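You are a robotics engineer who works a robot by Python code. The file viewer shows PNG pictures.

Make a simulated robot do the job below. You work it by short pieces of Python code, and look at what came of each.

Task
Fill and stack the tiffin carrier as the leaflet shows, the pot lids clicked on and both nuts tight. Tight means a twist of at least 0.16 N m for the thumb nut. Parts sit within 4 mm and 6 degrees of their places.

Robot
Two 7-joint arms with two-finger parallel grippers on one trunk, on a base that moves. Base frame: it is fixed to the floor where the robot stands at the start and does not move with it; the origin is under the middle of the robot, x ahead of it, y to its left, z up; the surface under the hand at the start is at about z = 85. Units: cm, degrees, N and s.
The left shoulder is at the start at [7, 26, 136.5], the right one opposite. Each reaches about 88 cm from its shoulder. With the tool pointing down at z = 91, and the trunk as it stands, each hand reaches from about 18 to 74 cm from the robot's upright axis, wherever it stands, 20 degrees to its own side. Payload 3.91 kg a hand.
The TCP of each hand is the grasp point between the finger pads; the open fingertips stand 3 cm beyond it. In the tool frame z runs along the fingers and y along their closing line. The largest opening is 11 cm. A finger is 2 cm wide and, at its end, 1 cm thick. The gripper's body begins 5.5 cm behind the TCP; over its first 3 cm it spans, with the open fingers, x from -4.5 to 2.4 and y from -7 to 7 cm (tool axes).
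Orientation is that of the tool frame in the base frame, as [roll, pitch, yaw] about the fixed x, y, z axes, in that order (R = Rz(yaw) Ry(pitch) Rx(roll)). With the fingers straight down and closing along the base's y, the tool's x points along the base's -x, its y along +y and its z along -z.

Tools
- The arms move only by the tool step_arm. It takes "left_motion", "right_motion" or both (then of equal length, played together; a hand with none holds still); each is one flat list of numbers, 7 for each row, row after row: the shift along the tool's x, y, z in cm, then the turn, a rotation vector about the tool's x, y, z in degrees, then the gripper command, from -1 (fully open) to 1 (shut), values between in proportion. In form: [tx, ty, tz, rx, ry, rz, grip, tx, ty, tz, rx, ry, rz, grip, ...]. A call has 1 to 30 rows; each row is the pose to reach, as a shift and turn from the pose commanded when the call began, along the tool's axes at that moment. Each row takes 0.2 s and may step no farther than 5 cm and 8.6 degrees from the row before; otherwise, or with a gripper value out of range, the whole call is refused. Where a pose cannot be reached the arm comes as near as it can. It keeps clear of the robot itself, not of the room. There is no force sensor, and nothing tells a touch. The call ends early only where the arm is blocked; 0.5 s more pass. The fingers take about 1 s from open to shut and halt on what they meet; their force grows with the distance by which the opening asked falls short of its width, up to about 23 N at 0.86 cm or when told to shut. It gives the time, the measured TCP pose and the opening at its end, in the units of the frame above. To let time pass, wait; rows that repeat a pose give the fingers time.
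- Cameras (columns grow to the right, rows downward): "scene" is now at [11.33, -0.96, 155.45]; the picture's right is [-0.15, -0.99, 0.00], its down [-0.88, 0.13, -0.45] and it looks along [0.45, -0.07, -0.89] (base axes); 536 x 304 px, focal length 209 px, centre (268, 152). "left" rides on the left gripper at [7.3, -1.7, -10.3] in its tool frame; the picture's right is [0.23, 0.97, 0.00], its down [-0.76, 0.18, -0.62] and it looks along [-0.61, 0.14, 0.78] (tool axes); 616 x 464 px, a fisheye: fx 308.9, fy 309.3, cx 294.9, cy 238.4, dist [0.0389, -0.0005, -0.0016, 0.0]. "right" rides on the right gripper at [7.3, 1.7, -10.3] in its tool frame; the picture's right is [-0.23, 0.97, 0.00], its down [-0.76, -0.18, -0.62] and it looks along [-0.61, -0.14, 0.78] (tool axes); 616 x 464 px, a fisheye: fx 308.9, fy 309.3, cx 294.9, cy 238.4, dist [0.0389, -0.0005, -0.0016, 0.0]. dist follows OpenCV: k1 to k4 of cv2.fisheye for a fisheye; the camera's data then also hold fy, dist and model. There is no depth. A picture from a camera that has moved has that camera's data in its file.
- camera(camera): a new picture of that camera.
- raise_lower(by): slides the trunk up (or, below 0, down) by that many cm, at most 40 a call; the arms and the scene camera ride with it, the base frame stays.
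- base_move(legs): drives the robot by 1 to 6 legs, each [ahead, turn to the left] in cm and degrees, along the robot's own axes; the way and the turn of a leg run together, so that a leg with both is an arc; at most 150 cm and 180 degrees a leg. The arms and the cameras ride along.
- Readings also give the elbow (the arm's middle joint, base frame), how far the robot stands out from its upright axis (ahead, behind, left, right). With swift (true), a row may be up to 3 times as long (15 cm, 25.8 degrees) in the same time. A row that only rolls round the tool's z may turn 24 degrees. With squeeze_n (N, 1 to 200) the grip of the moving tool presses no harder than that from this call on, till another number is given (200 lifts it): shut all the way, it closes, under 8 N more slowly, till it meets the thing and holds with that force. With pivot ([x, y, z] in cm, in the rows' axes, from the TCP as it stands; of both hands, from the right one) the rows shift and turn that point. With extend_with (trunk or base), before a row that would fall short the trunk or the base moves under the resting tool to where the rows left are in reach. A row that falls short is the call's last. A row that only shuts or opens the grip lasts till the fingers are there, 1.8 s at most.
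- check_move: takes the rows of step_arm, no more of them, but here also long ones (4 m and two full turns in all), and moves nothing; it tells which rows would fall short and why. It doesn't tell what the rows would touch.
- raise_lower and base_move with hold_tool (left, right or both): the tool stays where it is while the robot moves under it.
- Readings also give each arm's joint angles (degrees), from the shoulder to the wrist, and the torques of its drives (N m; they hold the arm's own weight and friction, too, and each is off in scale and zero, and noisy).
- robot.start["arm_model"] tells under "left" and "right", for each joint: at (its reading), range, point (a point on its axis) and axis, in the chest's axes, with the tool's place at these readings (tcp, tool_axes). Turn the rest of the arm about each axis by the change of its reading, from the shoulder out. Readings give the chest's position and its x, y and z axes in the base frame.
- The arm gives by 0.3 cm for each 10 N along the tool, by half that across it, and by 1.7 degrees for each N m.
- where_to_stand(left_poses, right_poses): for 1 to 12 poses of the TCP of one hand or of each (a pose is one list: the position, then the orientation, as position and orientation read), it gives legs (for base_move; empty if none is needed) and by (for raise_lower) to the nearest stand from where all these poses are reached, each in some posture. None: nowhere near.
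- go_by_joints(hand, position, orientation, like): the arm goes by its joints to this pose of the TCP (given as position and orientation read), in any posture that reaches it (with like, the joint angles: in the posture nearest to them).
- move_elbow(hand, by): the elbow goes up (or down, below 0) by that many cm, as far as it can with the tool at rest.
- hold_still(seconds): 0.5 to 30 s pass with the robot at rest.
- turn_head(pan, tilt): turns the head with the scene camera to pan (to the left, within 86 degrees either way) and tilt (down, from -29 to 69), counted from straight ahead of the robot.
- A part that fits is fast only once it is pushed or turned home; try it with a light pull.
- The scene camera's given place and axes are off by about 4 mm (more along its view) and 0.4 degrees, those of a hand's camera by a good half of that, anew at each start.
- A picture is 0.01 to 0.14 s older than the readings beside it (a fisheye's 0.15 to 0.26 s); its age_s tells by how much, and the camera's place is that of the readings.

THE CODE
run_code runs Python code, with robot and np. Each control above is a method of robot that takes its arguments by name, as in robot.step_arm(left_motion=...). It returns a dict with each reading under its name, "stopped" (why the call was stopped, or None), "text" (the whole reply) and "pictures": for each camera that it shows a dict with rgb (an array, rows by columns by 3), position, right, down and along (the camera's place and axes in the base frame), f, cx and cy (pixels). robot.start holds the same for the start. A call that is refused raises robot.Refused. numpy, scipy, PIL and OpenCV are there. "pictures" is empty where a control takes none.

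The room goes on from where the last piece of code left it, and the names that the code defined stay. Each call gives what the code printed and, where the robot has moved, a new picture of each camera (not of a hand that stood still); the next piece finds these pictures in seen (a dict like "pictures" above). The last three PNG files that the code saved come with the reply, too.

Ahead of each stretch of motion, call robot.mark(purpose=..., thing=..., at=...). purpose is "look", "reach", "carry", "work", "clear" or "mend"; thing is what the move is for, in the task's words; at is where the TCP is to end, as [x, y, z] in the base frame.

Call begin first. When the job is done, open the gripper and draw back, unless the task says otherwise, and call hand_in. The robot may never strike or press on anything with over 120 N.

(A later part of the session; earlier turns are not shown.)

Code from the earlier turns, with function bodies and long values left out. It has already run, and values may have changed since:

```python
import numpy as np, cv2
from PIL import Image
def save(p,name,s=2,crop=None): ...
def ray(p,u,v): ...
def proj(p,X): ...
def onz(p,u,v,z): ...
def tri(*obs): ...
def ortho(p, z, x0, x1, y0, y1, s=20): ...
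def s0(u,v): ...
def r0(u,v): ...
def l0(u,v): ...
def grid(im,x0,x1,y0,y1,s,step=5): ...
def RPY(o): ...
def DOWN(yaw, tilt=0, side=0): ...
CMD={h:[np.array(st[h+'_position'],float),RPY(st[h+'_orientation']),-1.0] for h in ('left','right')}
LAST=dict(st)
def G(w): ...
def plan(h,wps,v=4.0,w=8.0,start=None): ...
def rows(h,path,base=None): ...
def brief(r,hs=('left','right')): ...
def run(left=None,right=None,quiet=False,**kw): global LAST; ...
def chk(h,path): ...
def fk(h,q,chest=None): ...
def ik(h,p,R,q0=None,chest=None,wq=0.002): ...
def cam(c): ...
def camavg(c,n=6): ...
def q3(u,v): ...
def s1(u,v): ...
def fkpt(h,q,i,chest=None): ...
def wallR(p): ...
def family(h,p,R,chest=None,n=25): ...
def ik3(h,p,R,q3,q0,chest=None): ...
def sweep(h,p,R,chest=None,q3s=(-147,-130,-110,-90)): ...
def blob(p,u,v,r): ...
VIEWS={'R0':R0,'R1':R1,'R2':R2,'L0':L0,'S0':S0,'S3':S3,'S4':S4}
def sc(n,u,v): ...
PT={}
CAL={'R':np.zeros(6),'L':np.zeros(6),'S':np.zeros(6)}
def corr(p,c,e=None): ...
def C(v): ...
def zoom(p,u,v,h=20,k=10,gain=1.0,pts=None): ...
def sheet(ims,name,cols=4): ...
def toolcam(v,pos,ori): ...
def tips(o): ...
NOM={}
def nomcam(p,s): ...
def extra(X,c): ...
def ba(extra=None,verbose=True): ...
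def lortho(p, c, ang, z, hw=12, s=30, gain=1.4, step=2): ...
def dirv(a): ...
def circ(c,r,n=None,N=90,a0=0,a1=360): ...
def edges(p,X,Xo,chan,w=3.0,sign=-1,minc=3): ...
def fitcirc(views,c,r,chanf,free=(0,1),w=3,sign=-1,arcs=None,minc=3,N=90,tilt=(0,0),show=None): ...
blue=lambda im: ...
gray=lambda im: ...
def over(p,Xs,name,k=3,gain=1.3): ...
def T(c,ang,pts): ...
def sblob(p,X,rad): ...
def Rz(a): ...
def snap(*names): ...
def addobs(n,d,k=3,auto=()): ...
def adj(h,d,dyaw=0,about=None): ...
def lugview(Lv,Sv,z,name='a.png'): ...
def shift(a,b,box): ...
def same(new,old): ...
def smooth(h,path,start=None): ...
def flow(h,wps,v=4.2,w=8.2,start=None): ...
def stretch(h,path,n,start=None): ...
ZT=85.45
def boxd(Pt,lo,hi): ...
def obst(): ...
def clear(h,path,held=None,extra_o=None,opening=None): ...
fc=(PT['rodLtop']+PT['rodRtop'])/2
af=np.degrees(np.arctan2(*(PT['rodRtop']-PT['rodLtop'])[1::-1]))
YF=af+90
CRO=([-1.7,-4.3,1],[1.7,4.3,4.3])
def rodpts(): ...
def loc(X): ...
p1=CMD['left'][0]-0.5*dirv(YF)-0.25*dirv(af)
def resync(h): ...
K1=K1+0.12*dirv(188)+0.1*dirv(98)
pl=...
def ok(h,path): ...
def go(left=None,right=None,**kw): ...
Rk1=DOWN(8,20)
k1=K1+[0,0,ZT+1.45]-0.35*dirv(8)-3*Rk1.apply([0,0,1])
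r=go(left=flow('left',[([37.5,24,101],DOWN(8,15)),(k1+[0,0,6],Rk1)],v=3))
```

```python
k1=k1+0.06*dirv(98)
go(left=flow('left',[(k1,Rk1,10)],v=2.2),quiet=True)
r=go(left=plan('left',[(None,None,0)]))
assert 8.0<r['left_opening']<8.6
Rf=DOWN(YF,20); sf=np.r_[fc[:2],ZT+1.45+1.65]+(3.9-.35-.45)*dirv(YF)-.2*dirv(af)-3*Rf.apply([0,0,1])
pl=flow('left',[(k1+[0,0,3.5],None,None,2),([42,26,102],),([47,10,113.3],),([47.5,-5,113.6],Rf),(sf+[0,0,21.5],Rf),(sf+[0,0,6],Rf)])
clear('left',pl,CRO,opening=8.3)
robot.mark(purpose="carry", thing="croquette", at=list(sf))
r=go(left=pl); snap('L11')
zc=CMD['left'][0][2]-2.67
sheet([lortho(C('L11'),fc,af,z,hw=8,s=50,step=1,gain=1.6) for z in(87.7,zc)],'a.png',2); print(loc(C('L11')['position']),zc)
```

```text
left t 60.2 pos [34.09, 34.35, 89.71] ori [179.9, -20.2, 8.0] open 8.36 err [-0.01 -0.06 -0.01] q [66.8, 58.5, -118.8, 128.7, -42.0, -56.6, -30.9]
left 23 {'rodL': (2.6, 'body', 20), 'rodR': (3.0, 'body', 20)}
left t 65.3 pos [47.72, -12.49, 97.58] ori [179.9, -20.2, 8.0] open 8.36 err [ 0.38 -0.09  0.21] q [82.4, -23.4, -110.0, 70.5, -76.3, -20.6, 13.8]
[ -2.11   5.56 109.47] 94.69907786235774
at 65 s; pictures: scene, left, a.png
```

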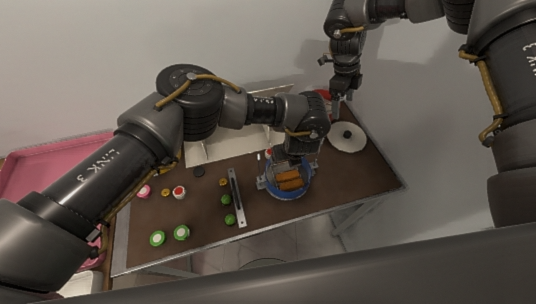

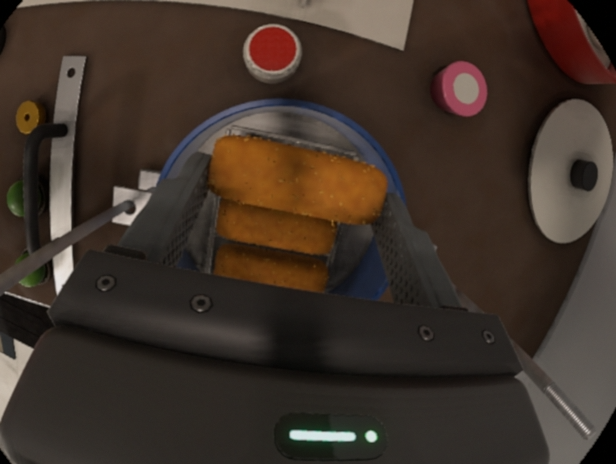

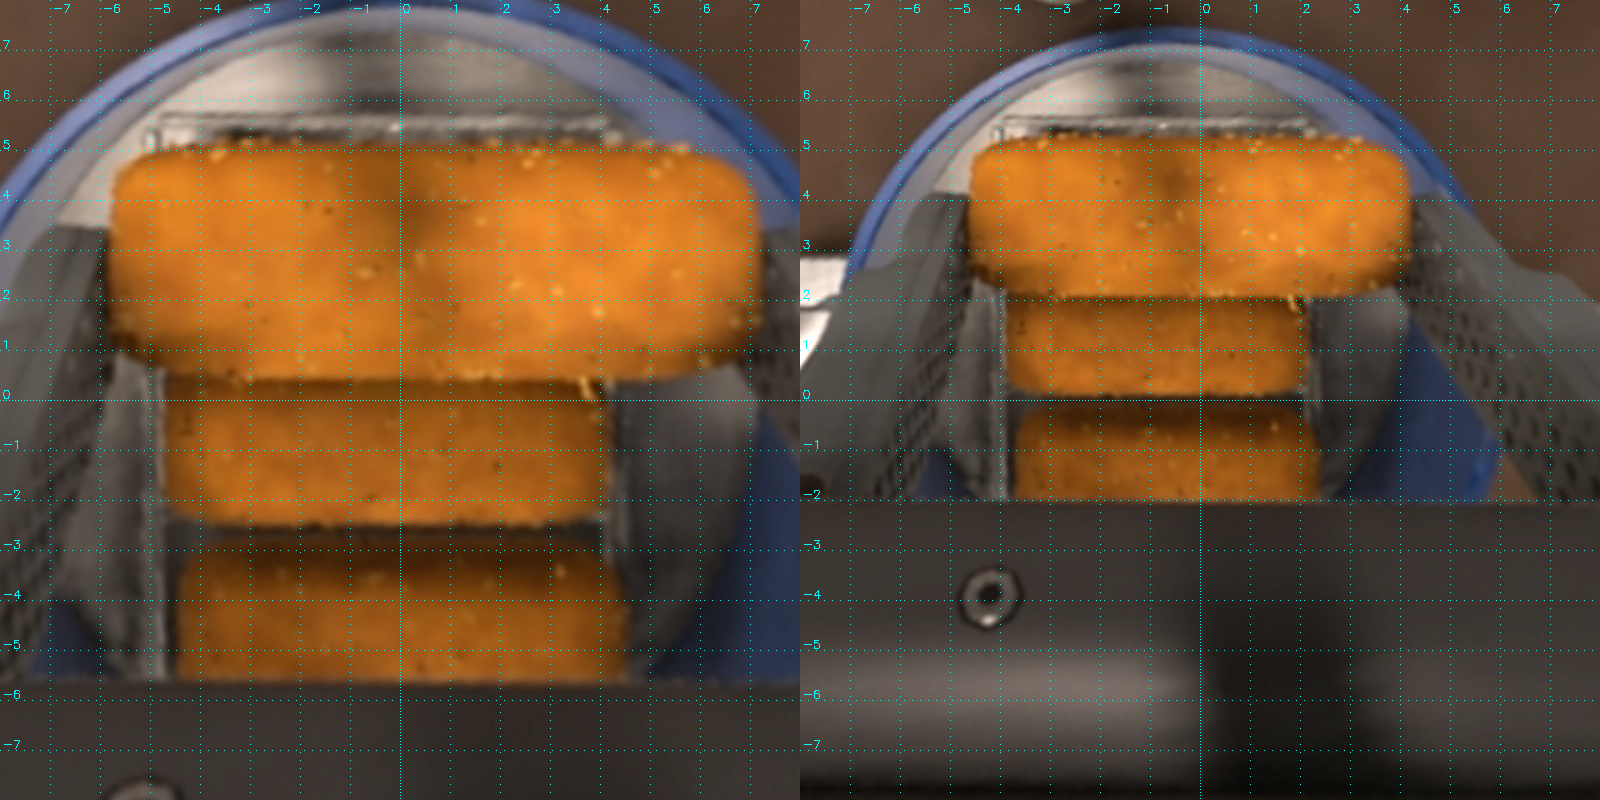

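```python
p1=CMD['left'][0]-0.08*dirv(YF)-0.1*dirv(af); p1[2]=91.28
go(left=flow('left',[(p1+[0,0,2.5],),(p1,None,None,1.2)],v=2))
robot.mark(purpose="clear", thing="croquette", at=list(p1+[0,0,20]))
go(left=plan('left',[(None,None,9.0)]))
go(left=flow('left',[(p1+[-.6,0,2.5],None,None,1.5),(p1+[-1.5,0,9],None,None,3)]))
snap('L12')
sheet([lortho(C('L12'),fc,af,z,hw=8,s=50,step=1,gain=1.6) for z in(87.7,88.7)],'a.png',2)
cy=(PT['yelN']+PT['yelF'])/2; ay=np.degrees(np.arctan2(*(PT['yelF']-PT['yelN'])[1::-1])); print(cy,ay)
sheet([lortho(C('L0'),cy,ay,z,hw=12,s=35,step=1,gain=1.5) for z in(86.8,91.15)],'b.png',2)
```

```text
left t 67.1 pos [47.49, -12.41, 91.53] ori [-180.0, -20.2, 8.0] open 8.36 err [ 0.24 -0.1   0.25] q [73.0, -23.5, -111.3, 62.0, -72.0, -27.3, 5.7]
left t 67.9 pos [47.49, -12.45, 91.52] ori [-180.0, -20.2, 7.9] open 9.06 err [ 0.24 -0.14  0.24] q [73.0, -23.6, -111.4, 61.9, -72.0, -27.2, 5.6]
left t 69.6 pos [45.92, -12.38, 100.66] ori [179.9, -20.3, 8.0] open 9.02 err [ 0.17 -0.07  0.38] q [86.9, -23.3, -107.8, 77.8, -80.0, -18.4, 20.6]
[61.75294511 34.561092   90.42653305] 7.294183114244699
at 70 s; pictures: scene, left, a.png, b.png
```

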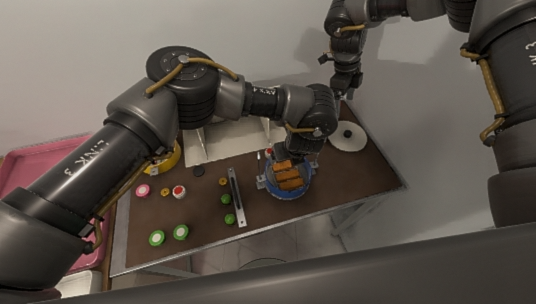

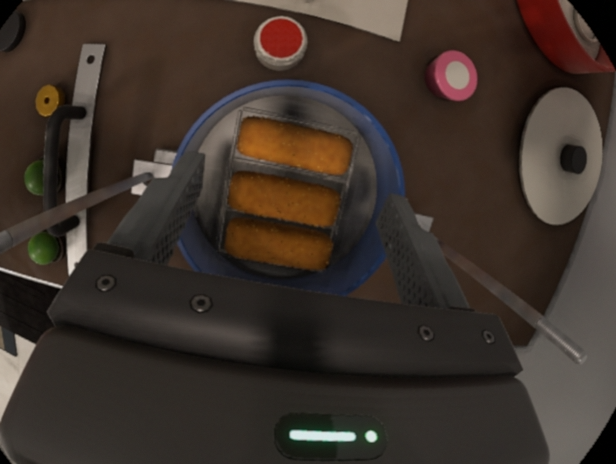

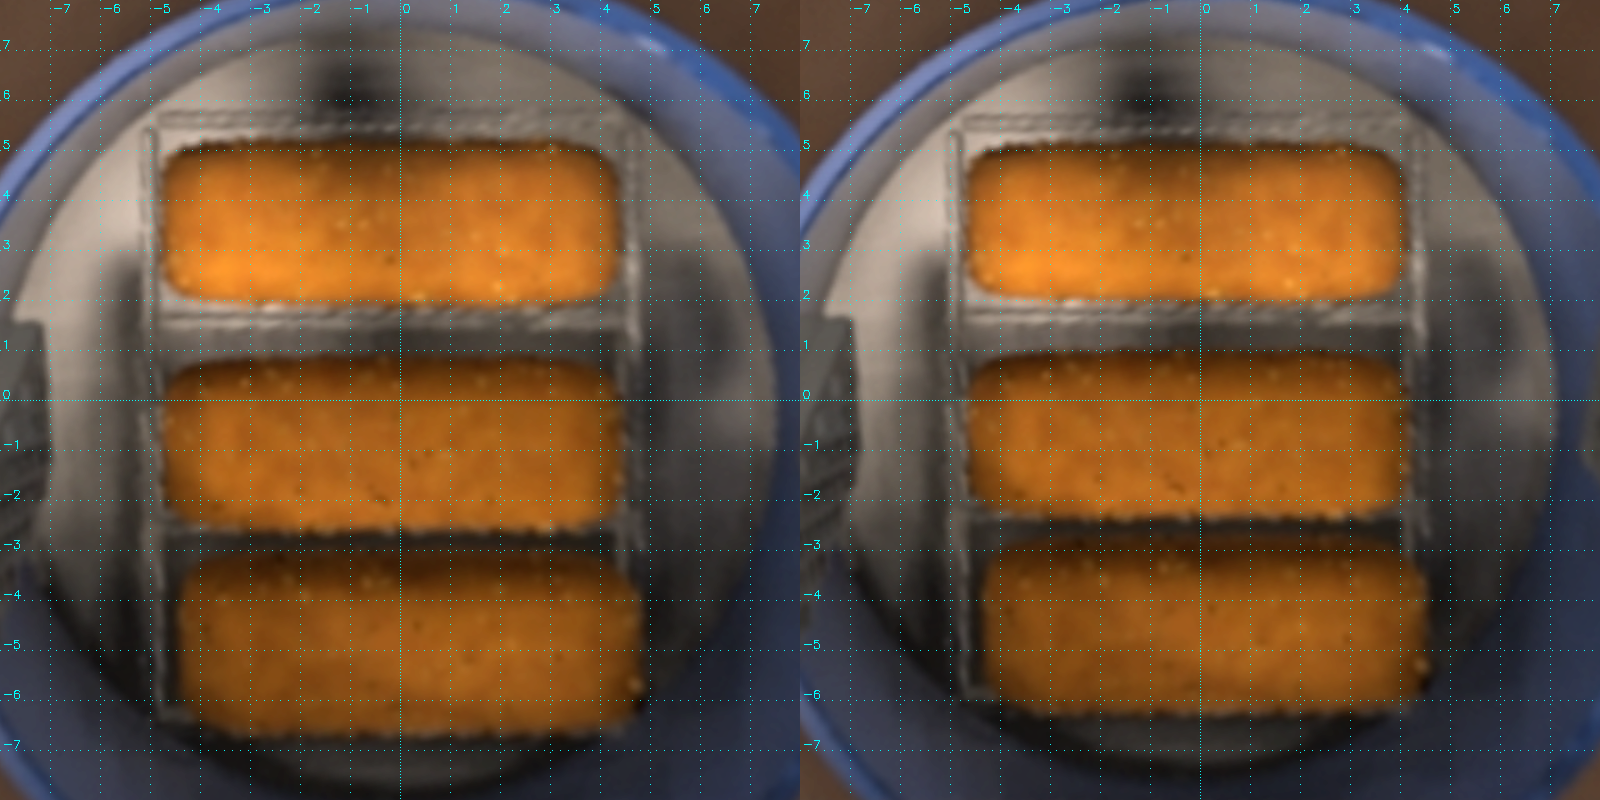

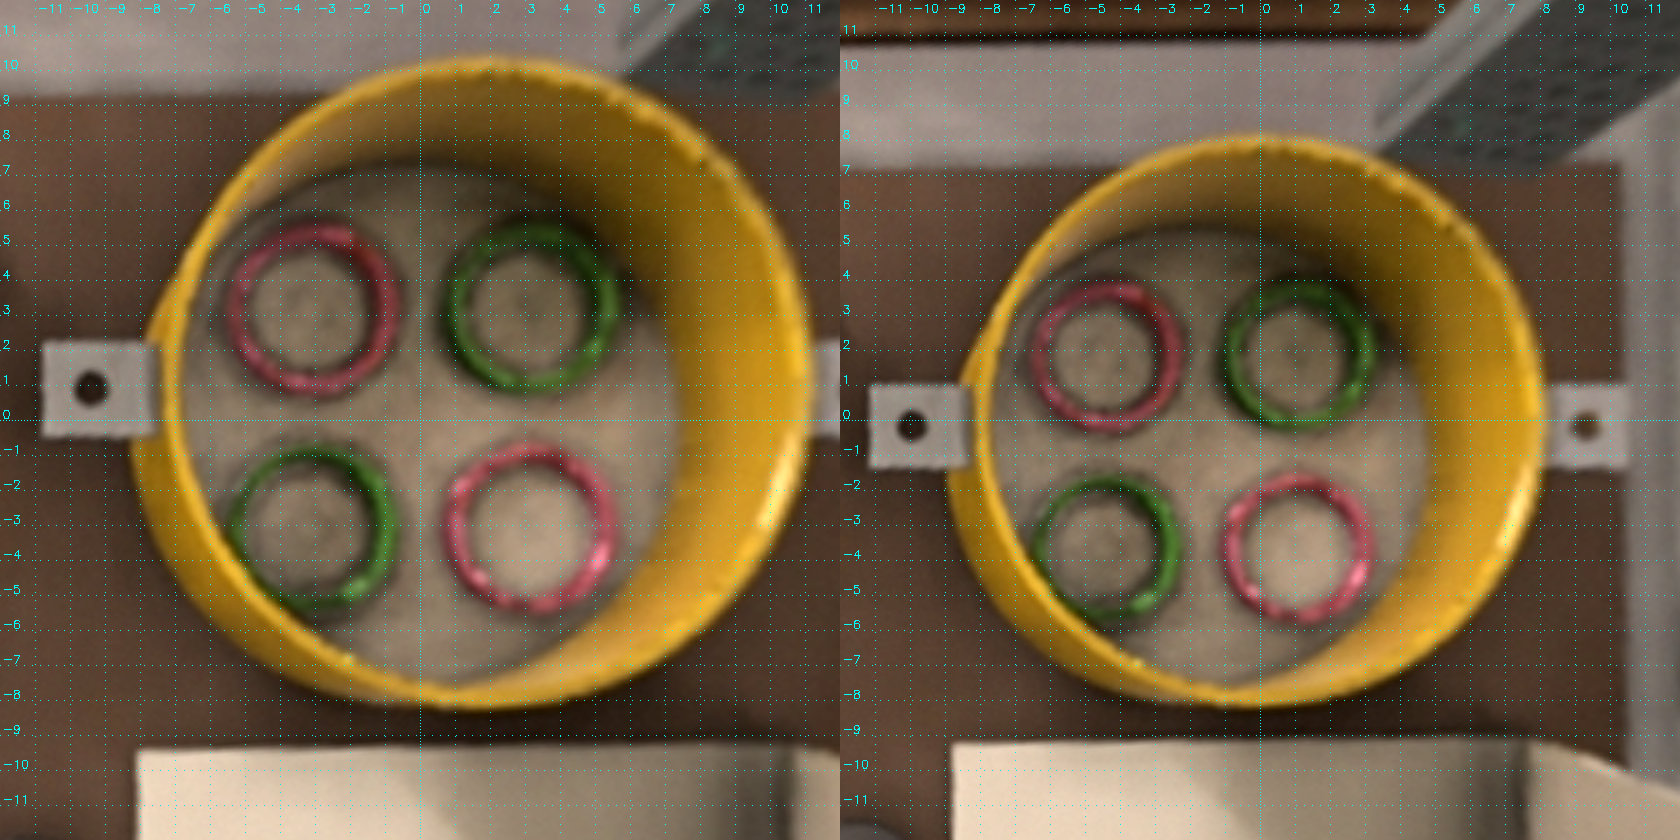

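```python
# wall height from R4 (blue on table) : rim inner edge & bottom edge
p=C('R4'); c0=np.array([43.6,-39.75,91.2])
xr,info=fitcirc([p],c0,8,blue,free=(0,1,2),arcs=[[(-160,-60)]],w=5,minc=1); print(xr,info)
xb,info=fitcirc([p],[43.6,-39.75,85.8],8,blue,free=(0,1,2),arcs=[[(10,105)]],w=6,minc=1); print(xb,info)
xi,info=fitcirc([p],[43.6,-39.75,91.2],7.72,blue,free=(0,1,2),arcs=[[(25,80)]],w=6,minc=1,sign=1); print(xi,info)
save(VIEWS['R4'],'a.png',6,(0,40,330,200))
im=np.clip(VIEWS['R7']['rgb'].astype(float)*2,0,255).astype(np.uint8); save(im,'b.png',5,(0,0,330,200))
apy=ay+90-12; Ry=DOWN(apy-90,30)
py=np.r_[cy[:2],90.7]+7.87*dirv(apy)-0.6*dirv(apy-90); print(py)
tc=corr(NOM['L'],CAL['L'])
for X in(PT['yelF'],PT['yelN']):
    Y=Ry.inv().apply(X-py); print(Y.round(1),proj(tc,Y))
dyy=af-ay; Ryp=Rz(dyy)*Ry; pyp=np.r_[fc[:2],0]+Rz(dyy).apply(py-np.r_[cy[:2],0]); print(pyp,dyy)
```

```text
[ 46.686 -35.966  92.217   8.      0.      0.   ] (73, 0.23, 0.96)
[ 43.713 -39.64   86.384   8.      0.      0.   ] (90, 0.1, 1.0)
[ 43.698 -39.648  91.453   7.72    0.      0.   ] (86, 0.1, 1.0)
[61.80062004 42.45378654 90.7       ]
[8.7 5.8 5.3] [453.9572666  43.9716545]
[-8.   9.9 -4.3] [430.79747288 408.9433117 ]
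[ 53.2054584  -12.83298903  90.7       ] -89.26323508154333
at 70 s; pictures: a.png, b.png
```

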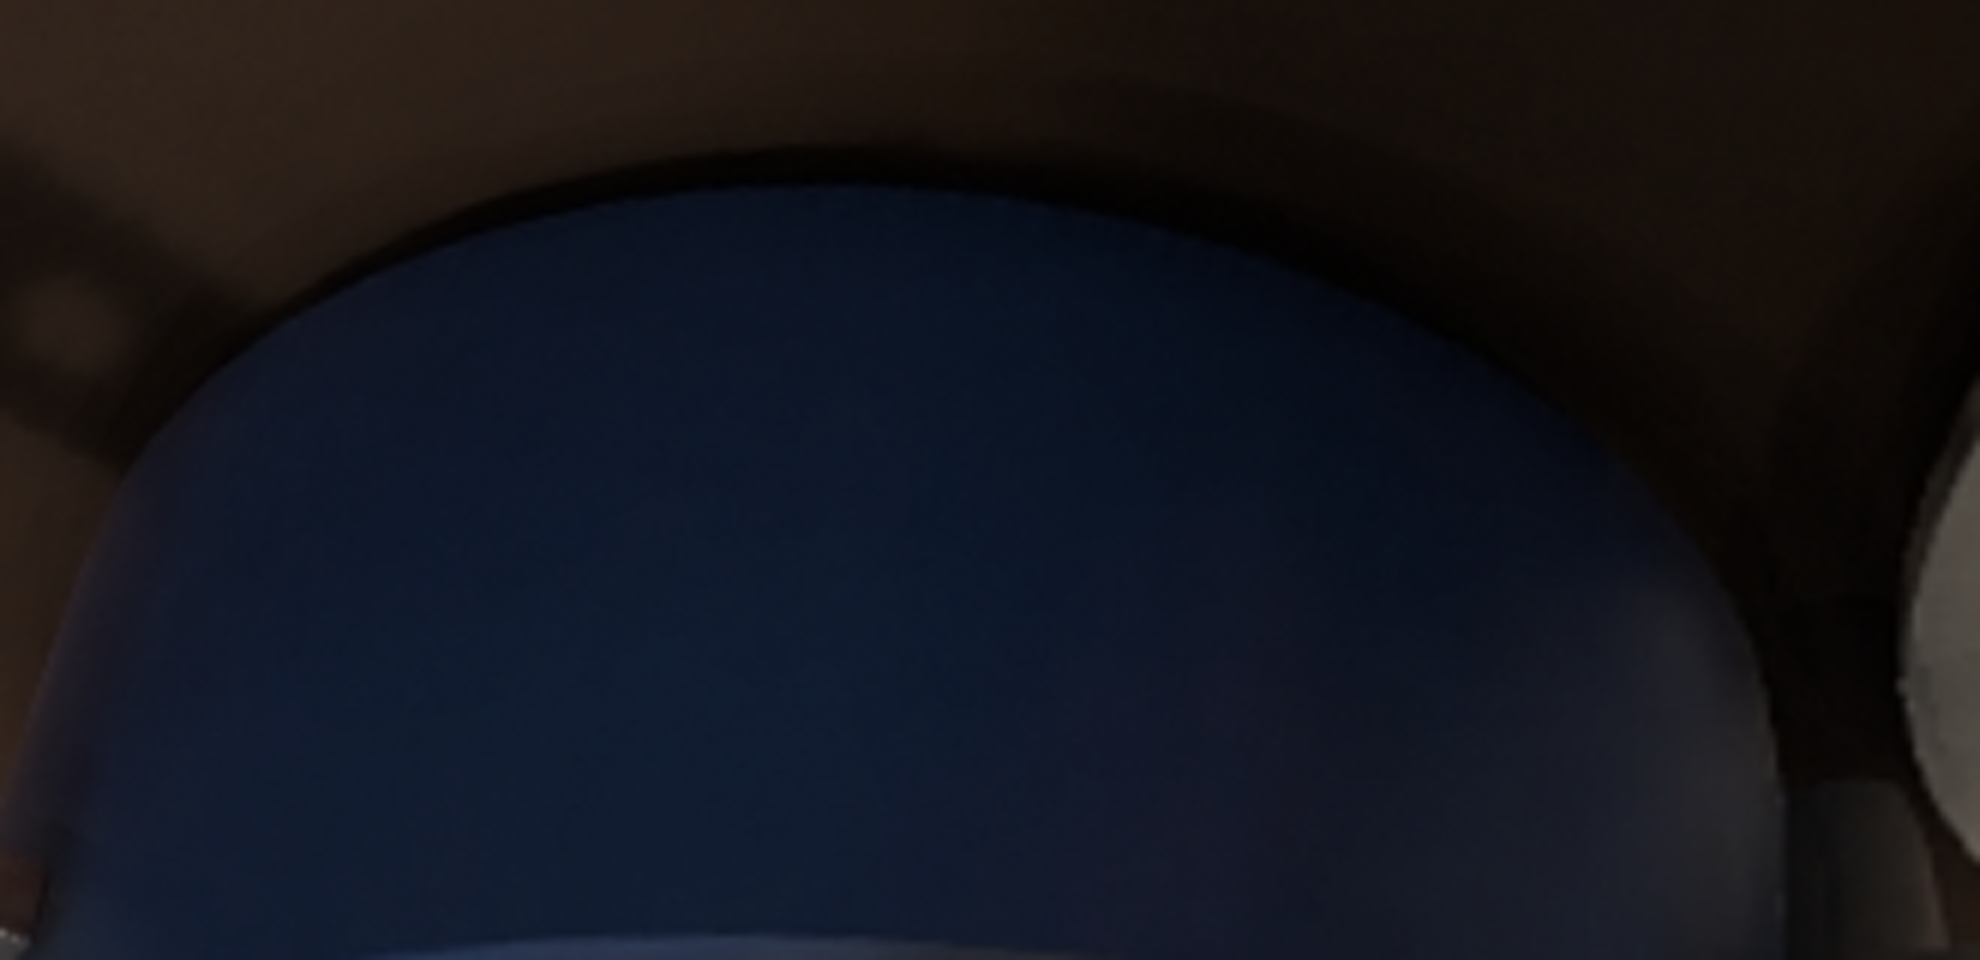

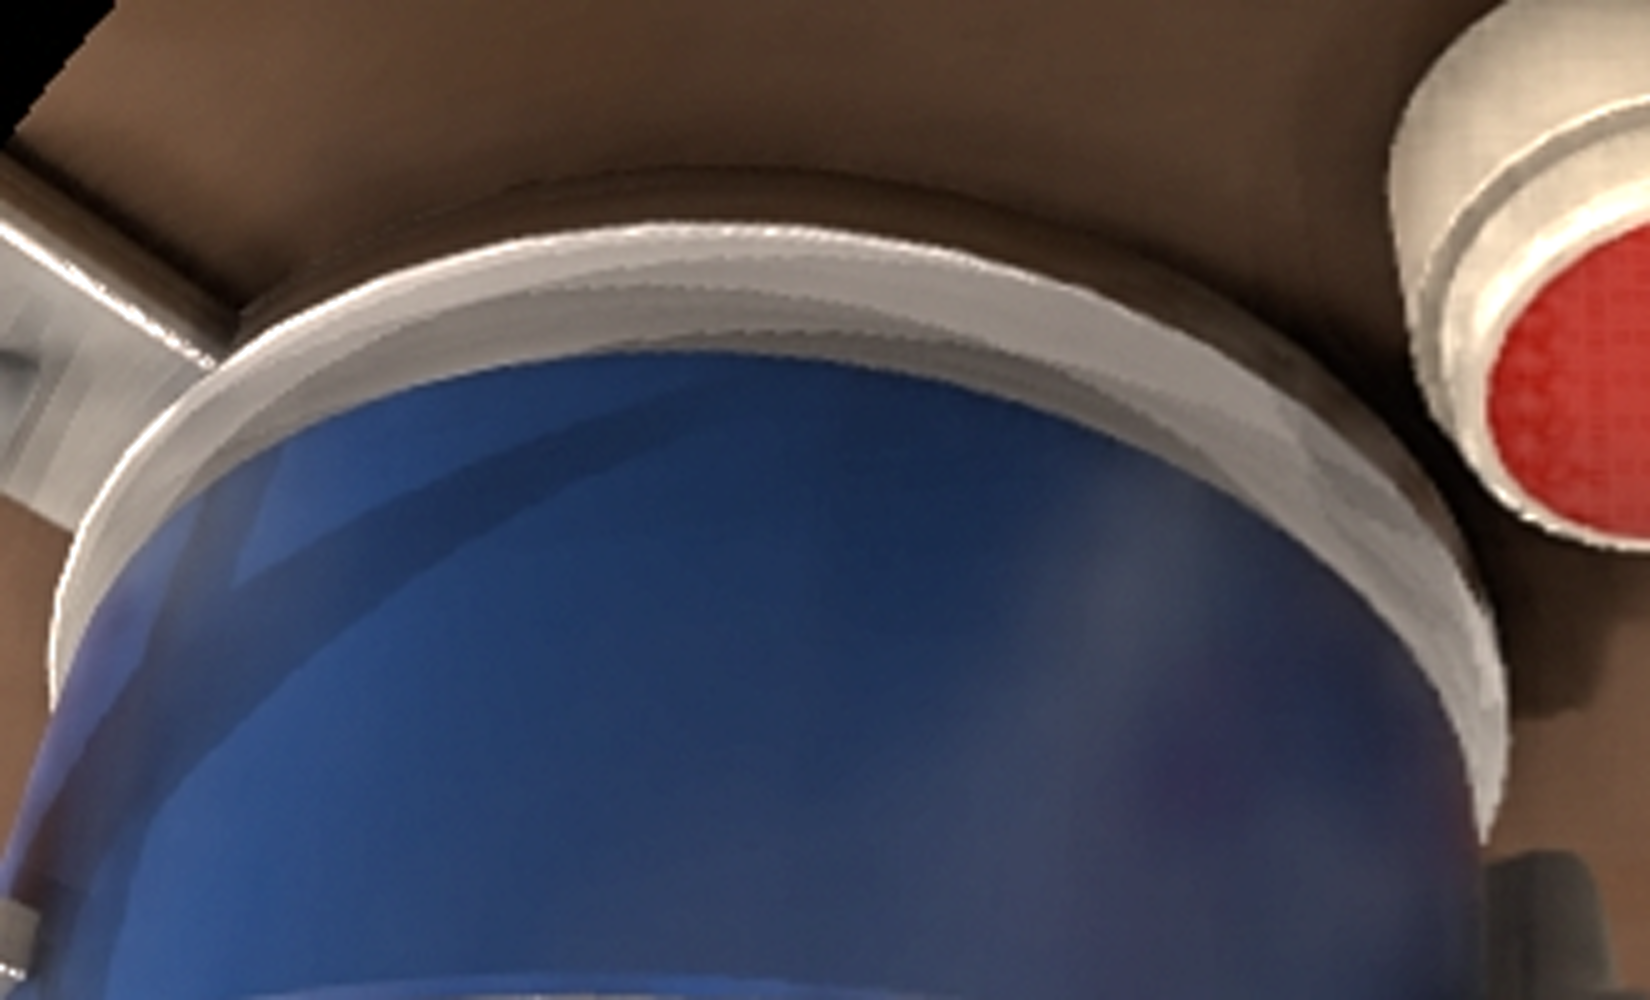

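```python
def clear(h,path,held=None,extra_o=None,opening=None,cyl=None,show=True):
    O=obst(); O.update(extra_o or {}); s=1 if h=='right' else -1; res={}
    for i,(p,R,g) in enumerate(path):
        w=(opening if opening is not None else (1-g)*5.5)/2; hw=max(5.5,w+1.6)
        for n,X in O.items():
            Y=R.inv().apply(X-p); Ya=Y.copy(); Ya[:,1]=abs(Ya[:,1])
            d={'fing':min(boxd(Ya,[-1,w,0],[1,w+1,3]).min(),boxd(Ya,[-1,w,-5.5],[1,w+1.5,0]).min()),
               'body':boxd(Y,[-4.5,-hw,-11],[2.4,hw,-5.5]).min(),'back':boxd(Y,[-7.5,-3,-14],[0,3,-8]).min(),
               'cam':boxd(Y,[5.5,1.7*s-2.2,-14],[10,1.7*s+2.2,-8.8]).min(),
               'wrist':np.hypot(np.maximum(np.hypot(Y[:,0],Y[:,1])-5.8,0),np.maximum(np.maximum(-32-Y[:,2],Y[:,2]+11),0)).min()}
            if held: d['held']=boxd(Y,*held).min()
            if cyl:
                c=p+R.apply(cyl[0]); Z=X-c; d['cyl']=np.hypot(np.maximum(np.hypot(Z[:,0],Z[:,1])-cyl[1],0),np.maximum(np.maximum(Z[:,2],-cyl[2]-Z[:,2]),0)).min()
            k=min(d,key=d.get)
            if n not in res or d[k]<res[n][0]: res[n]=(round(float(d[k]),1),k,i)
    if show: print(h,len(path),{n:v for n,v in res.items() if v[0]<6})
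    return res
p0=CMD['left'][0]
pl=flow('left',[(p0+[0,1,12],DOWN(8,20),7),([48,12,111],DOWN(4,22),4),([52,34,104],DOWN(0,27),3),(py+[-1,0,9],Ry),(py+[0,0,5.5],Ry)])
clear('left',pl)
cyt=Ry.inv().apply(np.r_[cy[:2],91.16]-py)
def viac(c,z,ang,R0=Ry,ct=None):
    R=Rz(ang)*R0; return (np.r_[c[:2],z]-R.apply(cyt if ct is None else ct),R)
st_=(py,Ry,1.0)
pc_=flow('left',[(py+[0,.3,1.5],Ry,None,1.5),viac(cy+[-1,1.5,0],98,0),viac([50,35],103,-10),viac([42,22],110,-45),viac([42,6],114,-75),viac(fc+[0,2,0],114,dyy),viac(fc,113.5,dyy)],start=st_,v=3.8,w=7)
clear('left',pc_,cyl=(cyt,11,5.7),opening=.5); clear('left',plan('left',[viac(fc,96.9,dyy)],start=pc_[-1]),opening=2.6)
print(ok('left',pl+[(py,Ry,1.)]+pc_+plan('left',[viac(fc,96.9,dyy)],start=pc_[-1])))
```

```text
left 22 {'rodL': (2.6, 'fing', 4), 'rodR': (4.3, 'body', 0)}
left 27 {'rodL': (0.8, 'cyl', 26), 'rodR': (0.8, 'cyl', 26), 'stand': (1.2, 'cyl', 3), 'wallB': (4.2, 'cyl', 1)}
left 5 {'rodL': (4.4, 'body', 3), 'stand': (3.4, 'wrist', 4)}
True
at 70 s; pictures: scene
```

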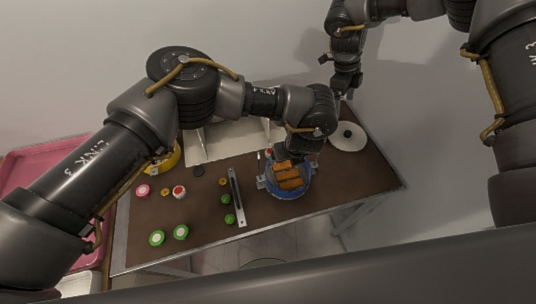

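```python
robot.mark(purpose="reach", thing="yellow tier", at=list(py))
r=go(left=pl); snap('L13','S15')
yel=lambda im: (im[...,0]+im[...,1])/2-im[...,2]
p=C('L13')
x,info=fitcirc([p],[*cy[:2],91.16],8,yel,free=(0,1,2),arcs=[[(-130,60)]],w=7,show='b.png'); print(x,info)
sheet([lortho(p,cy,ay,z,hw=12,s=35,step=1,gain=1.5) for z in(86.9,90.43)],'a.png',2)
```

```text
left t 74.4 pos [61.95, 42.59, 96.39] ori [179.7, -30.0, -4.6] open 3.02 err [0.15 0.14 0.19] q [86.3, 51.9, -120.9, 86.7, -29.6, -15.0, -63.1]
[61.802 34.637 90.796  8.     0.     0.   ] (90, 0.1, 0.94)
at 74 s; pictures: scene, left, b.png, a.png
```

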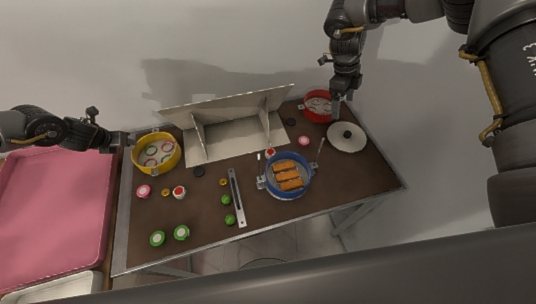

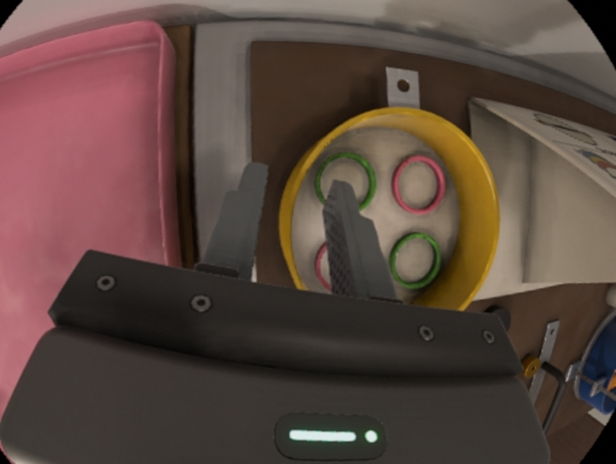

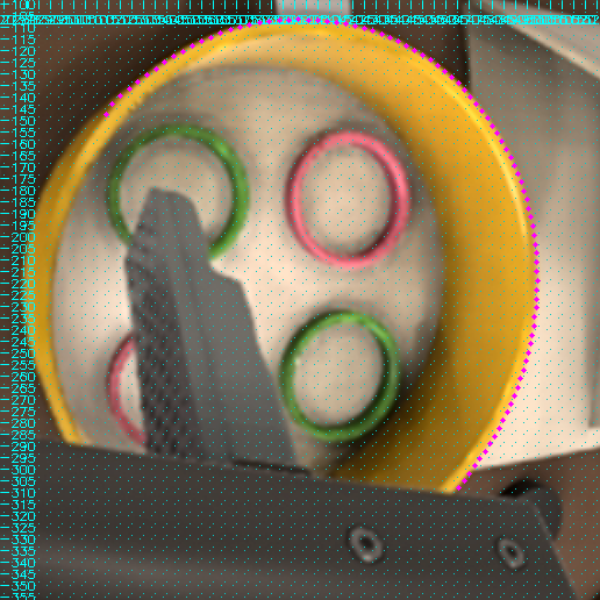

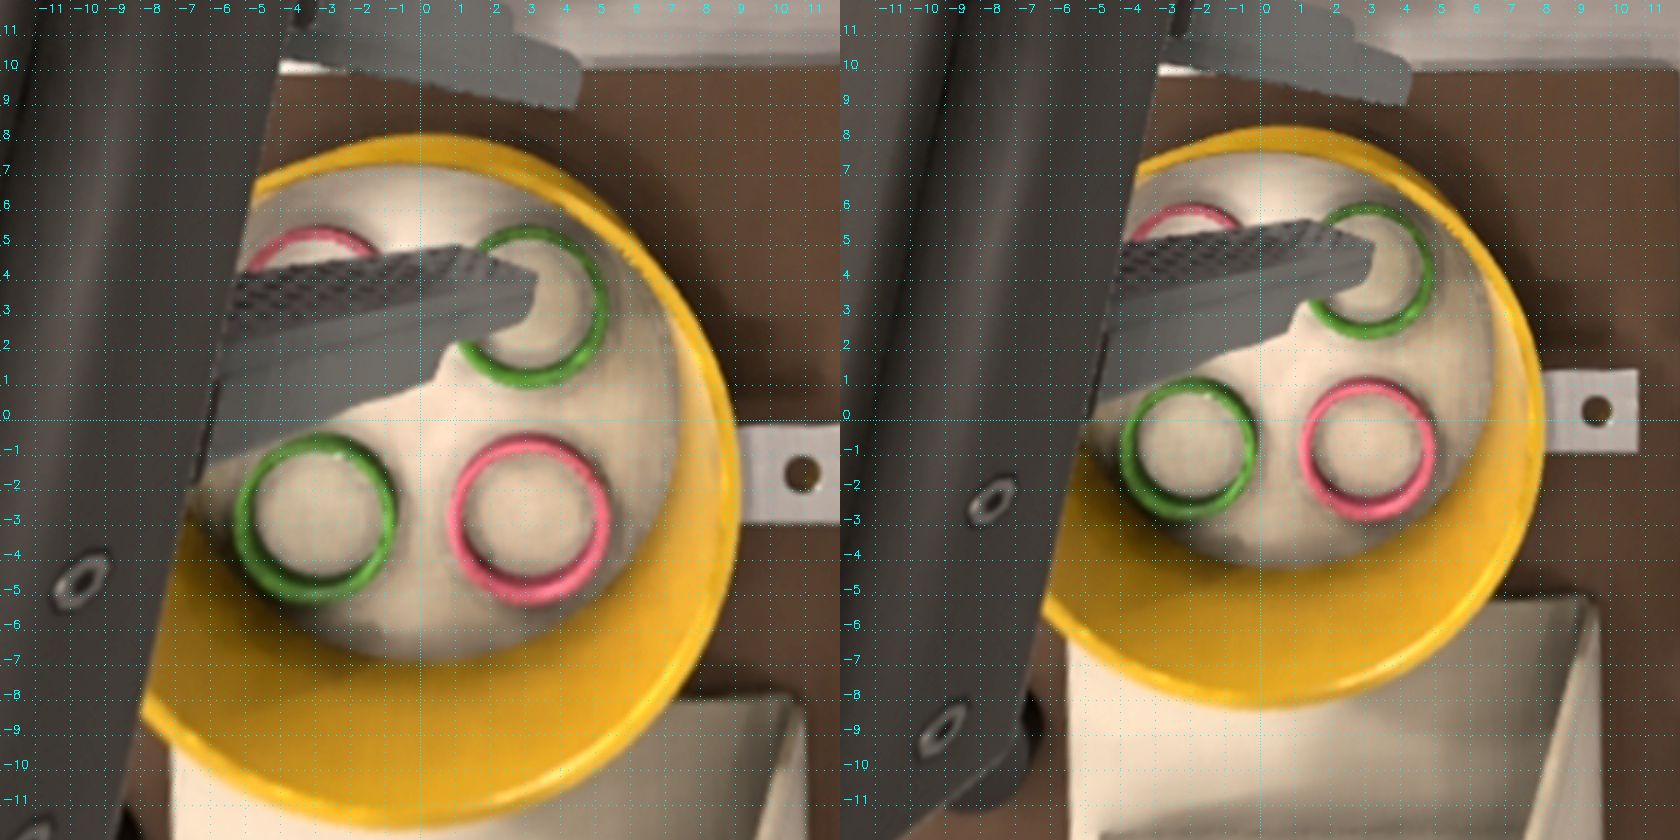

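```python
py2=py+[-.1,-.06,-.4]
go(left=flow('left',[(py2,Ry,3)],v=2.2),quiet=True)
r=go(left=plan('left',[(None,None,0)]),squeeze_n=200)
snap('L14','S16'); p=C('L14')
x,info=fitcirc([p],[*cy[:2],90.8],8,yel,free=(0,1,2),arcs=[[(-110,50)]],w=9); print(x,info)
sheet([lortho(p,x,ay,z,hw=12,s=35,step=1,gain=1.5) for z in(x[2]-4.25,x[2]-.73)],'a.png',2)
```

```text
left t 76.4 pos [61.74, 42.51, 90.56] ori [179.8, -30.0, -4.6] open 0.56 err [0.04 0.12 0.26] q [78.2, 48.7, -120.8, 80.1, -22.4, -14.9, -65.5]
[61.292 35.082 91.355  8.     0.     0.   ] (90, 0.1, 1.0)
at 76 s; pictures: scene, left, a.png
```

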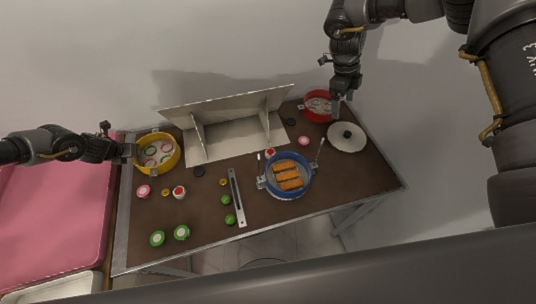

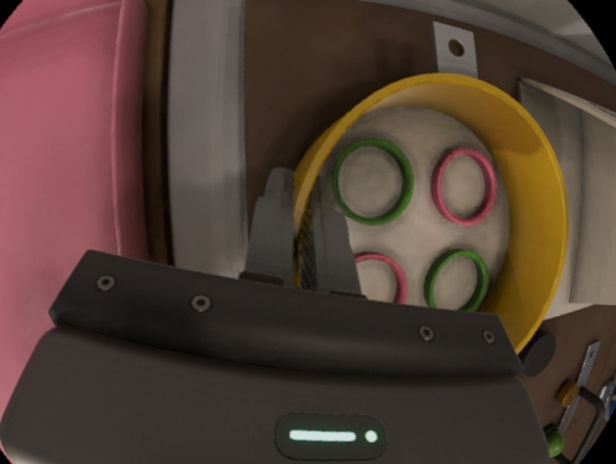

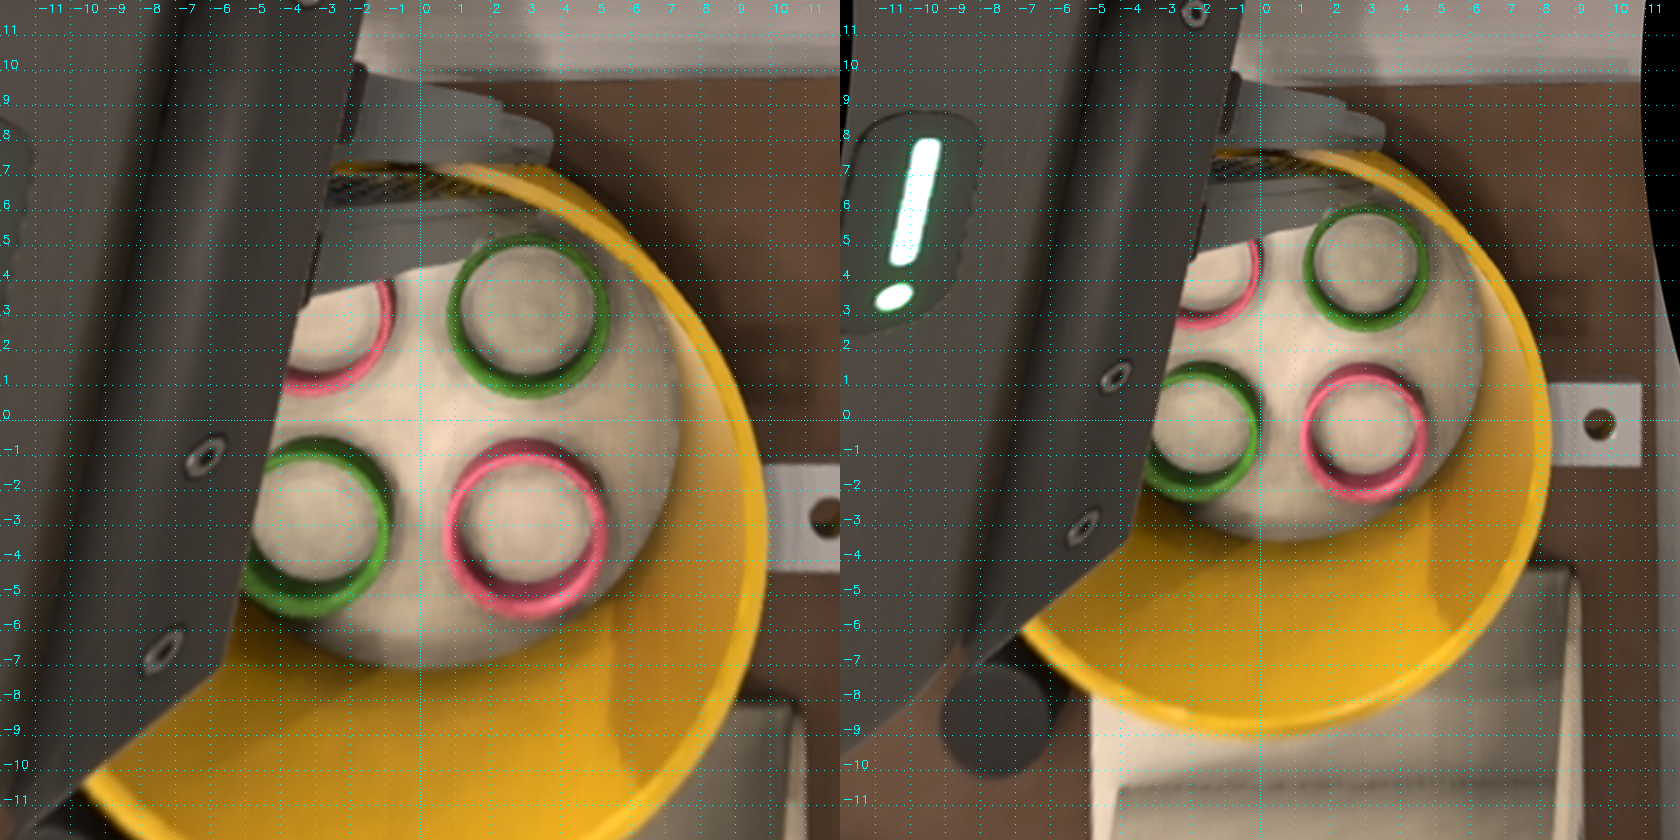

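```python
CMD['left'][0]=CMD['left'][0]+[.08,.05,.22]
py3=CMD['left'][0].copy(); cy2=np.array([61.35,34.95,91.2])
cyt=Ry.inv().apply(cy2-py3); dyy=af-(ay-0.6)
pc_=flow('left',[(py3+[0,.3,1.5],Ry,None,1.5),viac(cy2+[-1,1.5,0],98,0),viac([50,35],103,-10),viac([42,22],110,-45),viac([42,6],114.3,-75),viac(fc+[0,2,0],114.3,dyy),viac(fc,113.3,dyy,),(viac(fc,109.3,dyy)+(None,2))],v=3.8,w=7.5)
print(len(pc_)); clear('left',pc_,cyl=(cyt,8,5.7),opening=.5)
robot.mark(purpose="carry", thing="yellow tier", at=list(viac(fc,96.9,dyy)[0]))
r=go(left=pc_); snap('L15','S17','R12')
save(VIEWS['L15'],'a.png',3); save(VIEWS['R12'],'b.png',3)
```

```text
28
left 28 {'rodL': (1.3, 'cyl', 23), 'rodR': (1.8, 'cyl', 25), 'stand': (4.6, 'cyl', 3)}
left t 82.5 pos [52.9, -13.19, 108.87] ori [-179.8, -30.1, -93.2] open 0.57 err [ 0.09 -0.05  0.25] q [96.5, -3.0, -111.7, 79.5, -38.8, 13.8, -93.6]
at 82 s; pictures: scene, left, a.png, b.png
```

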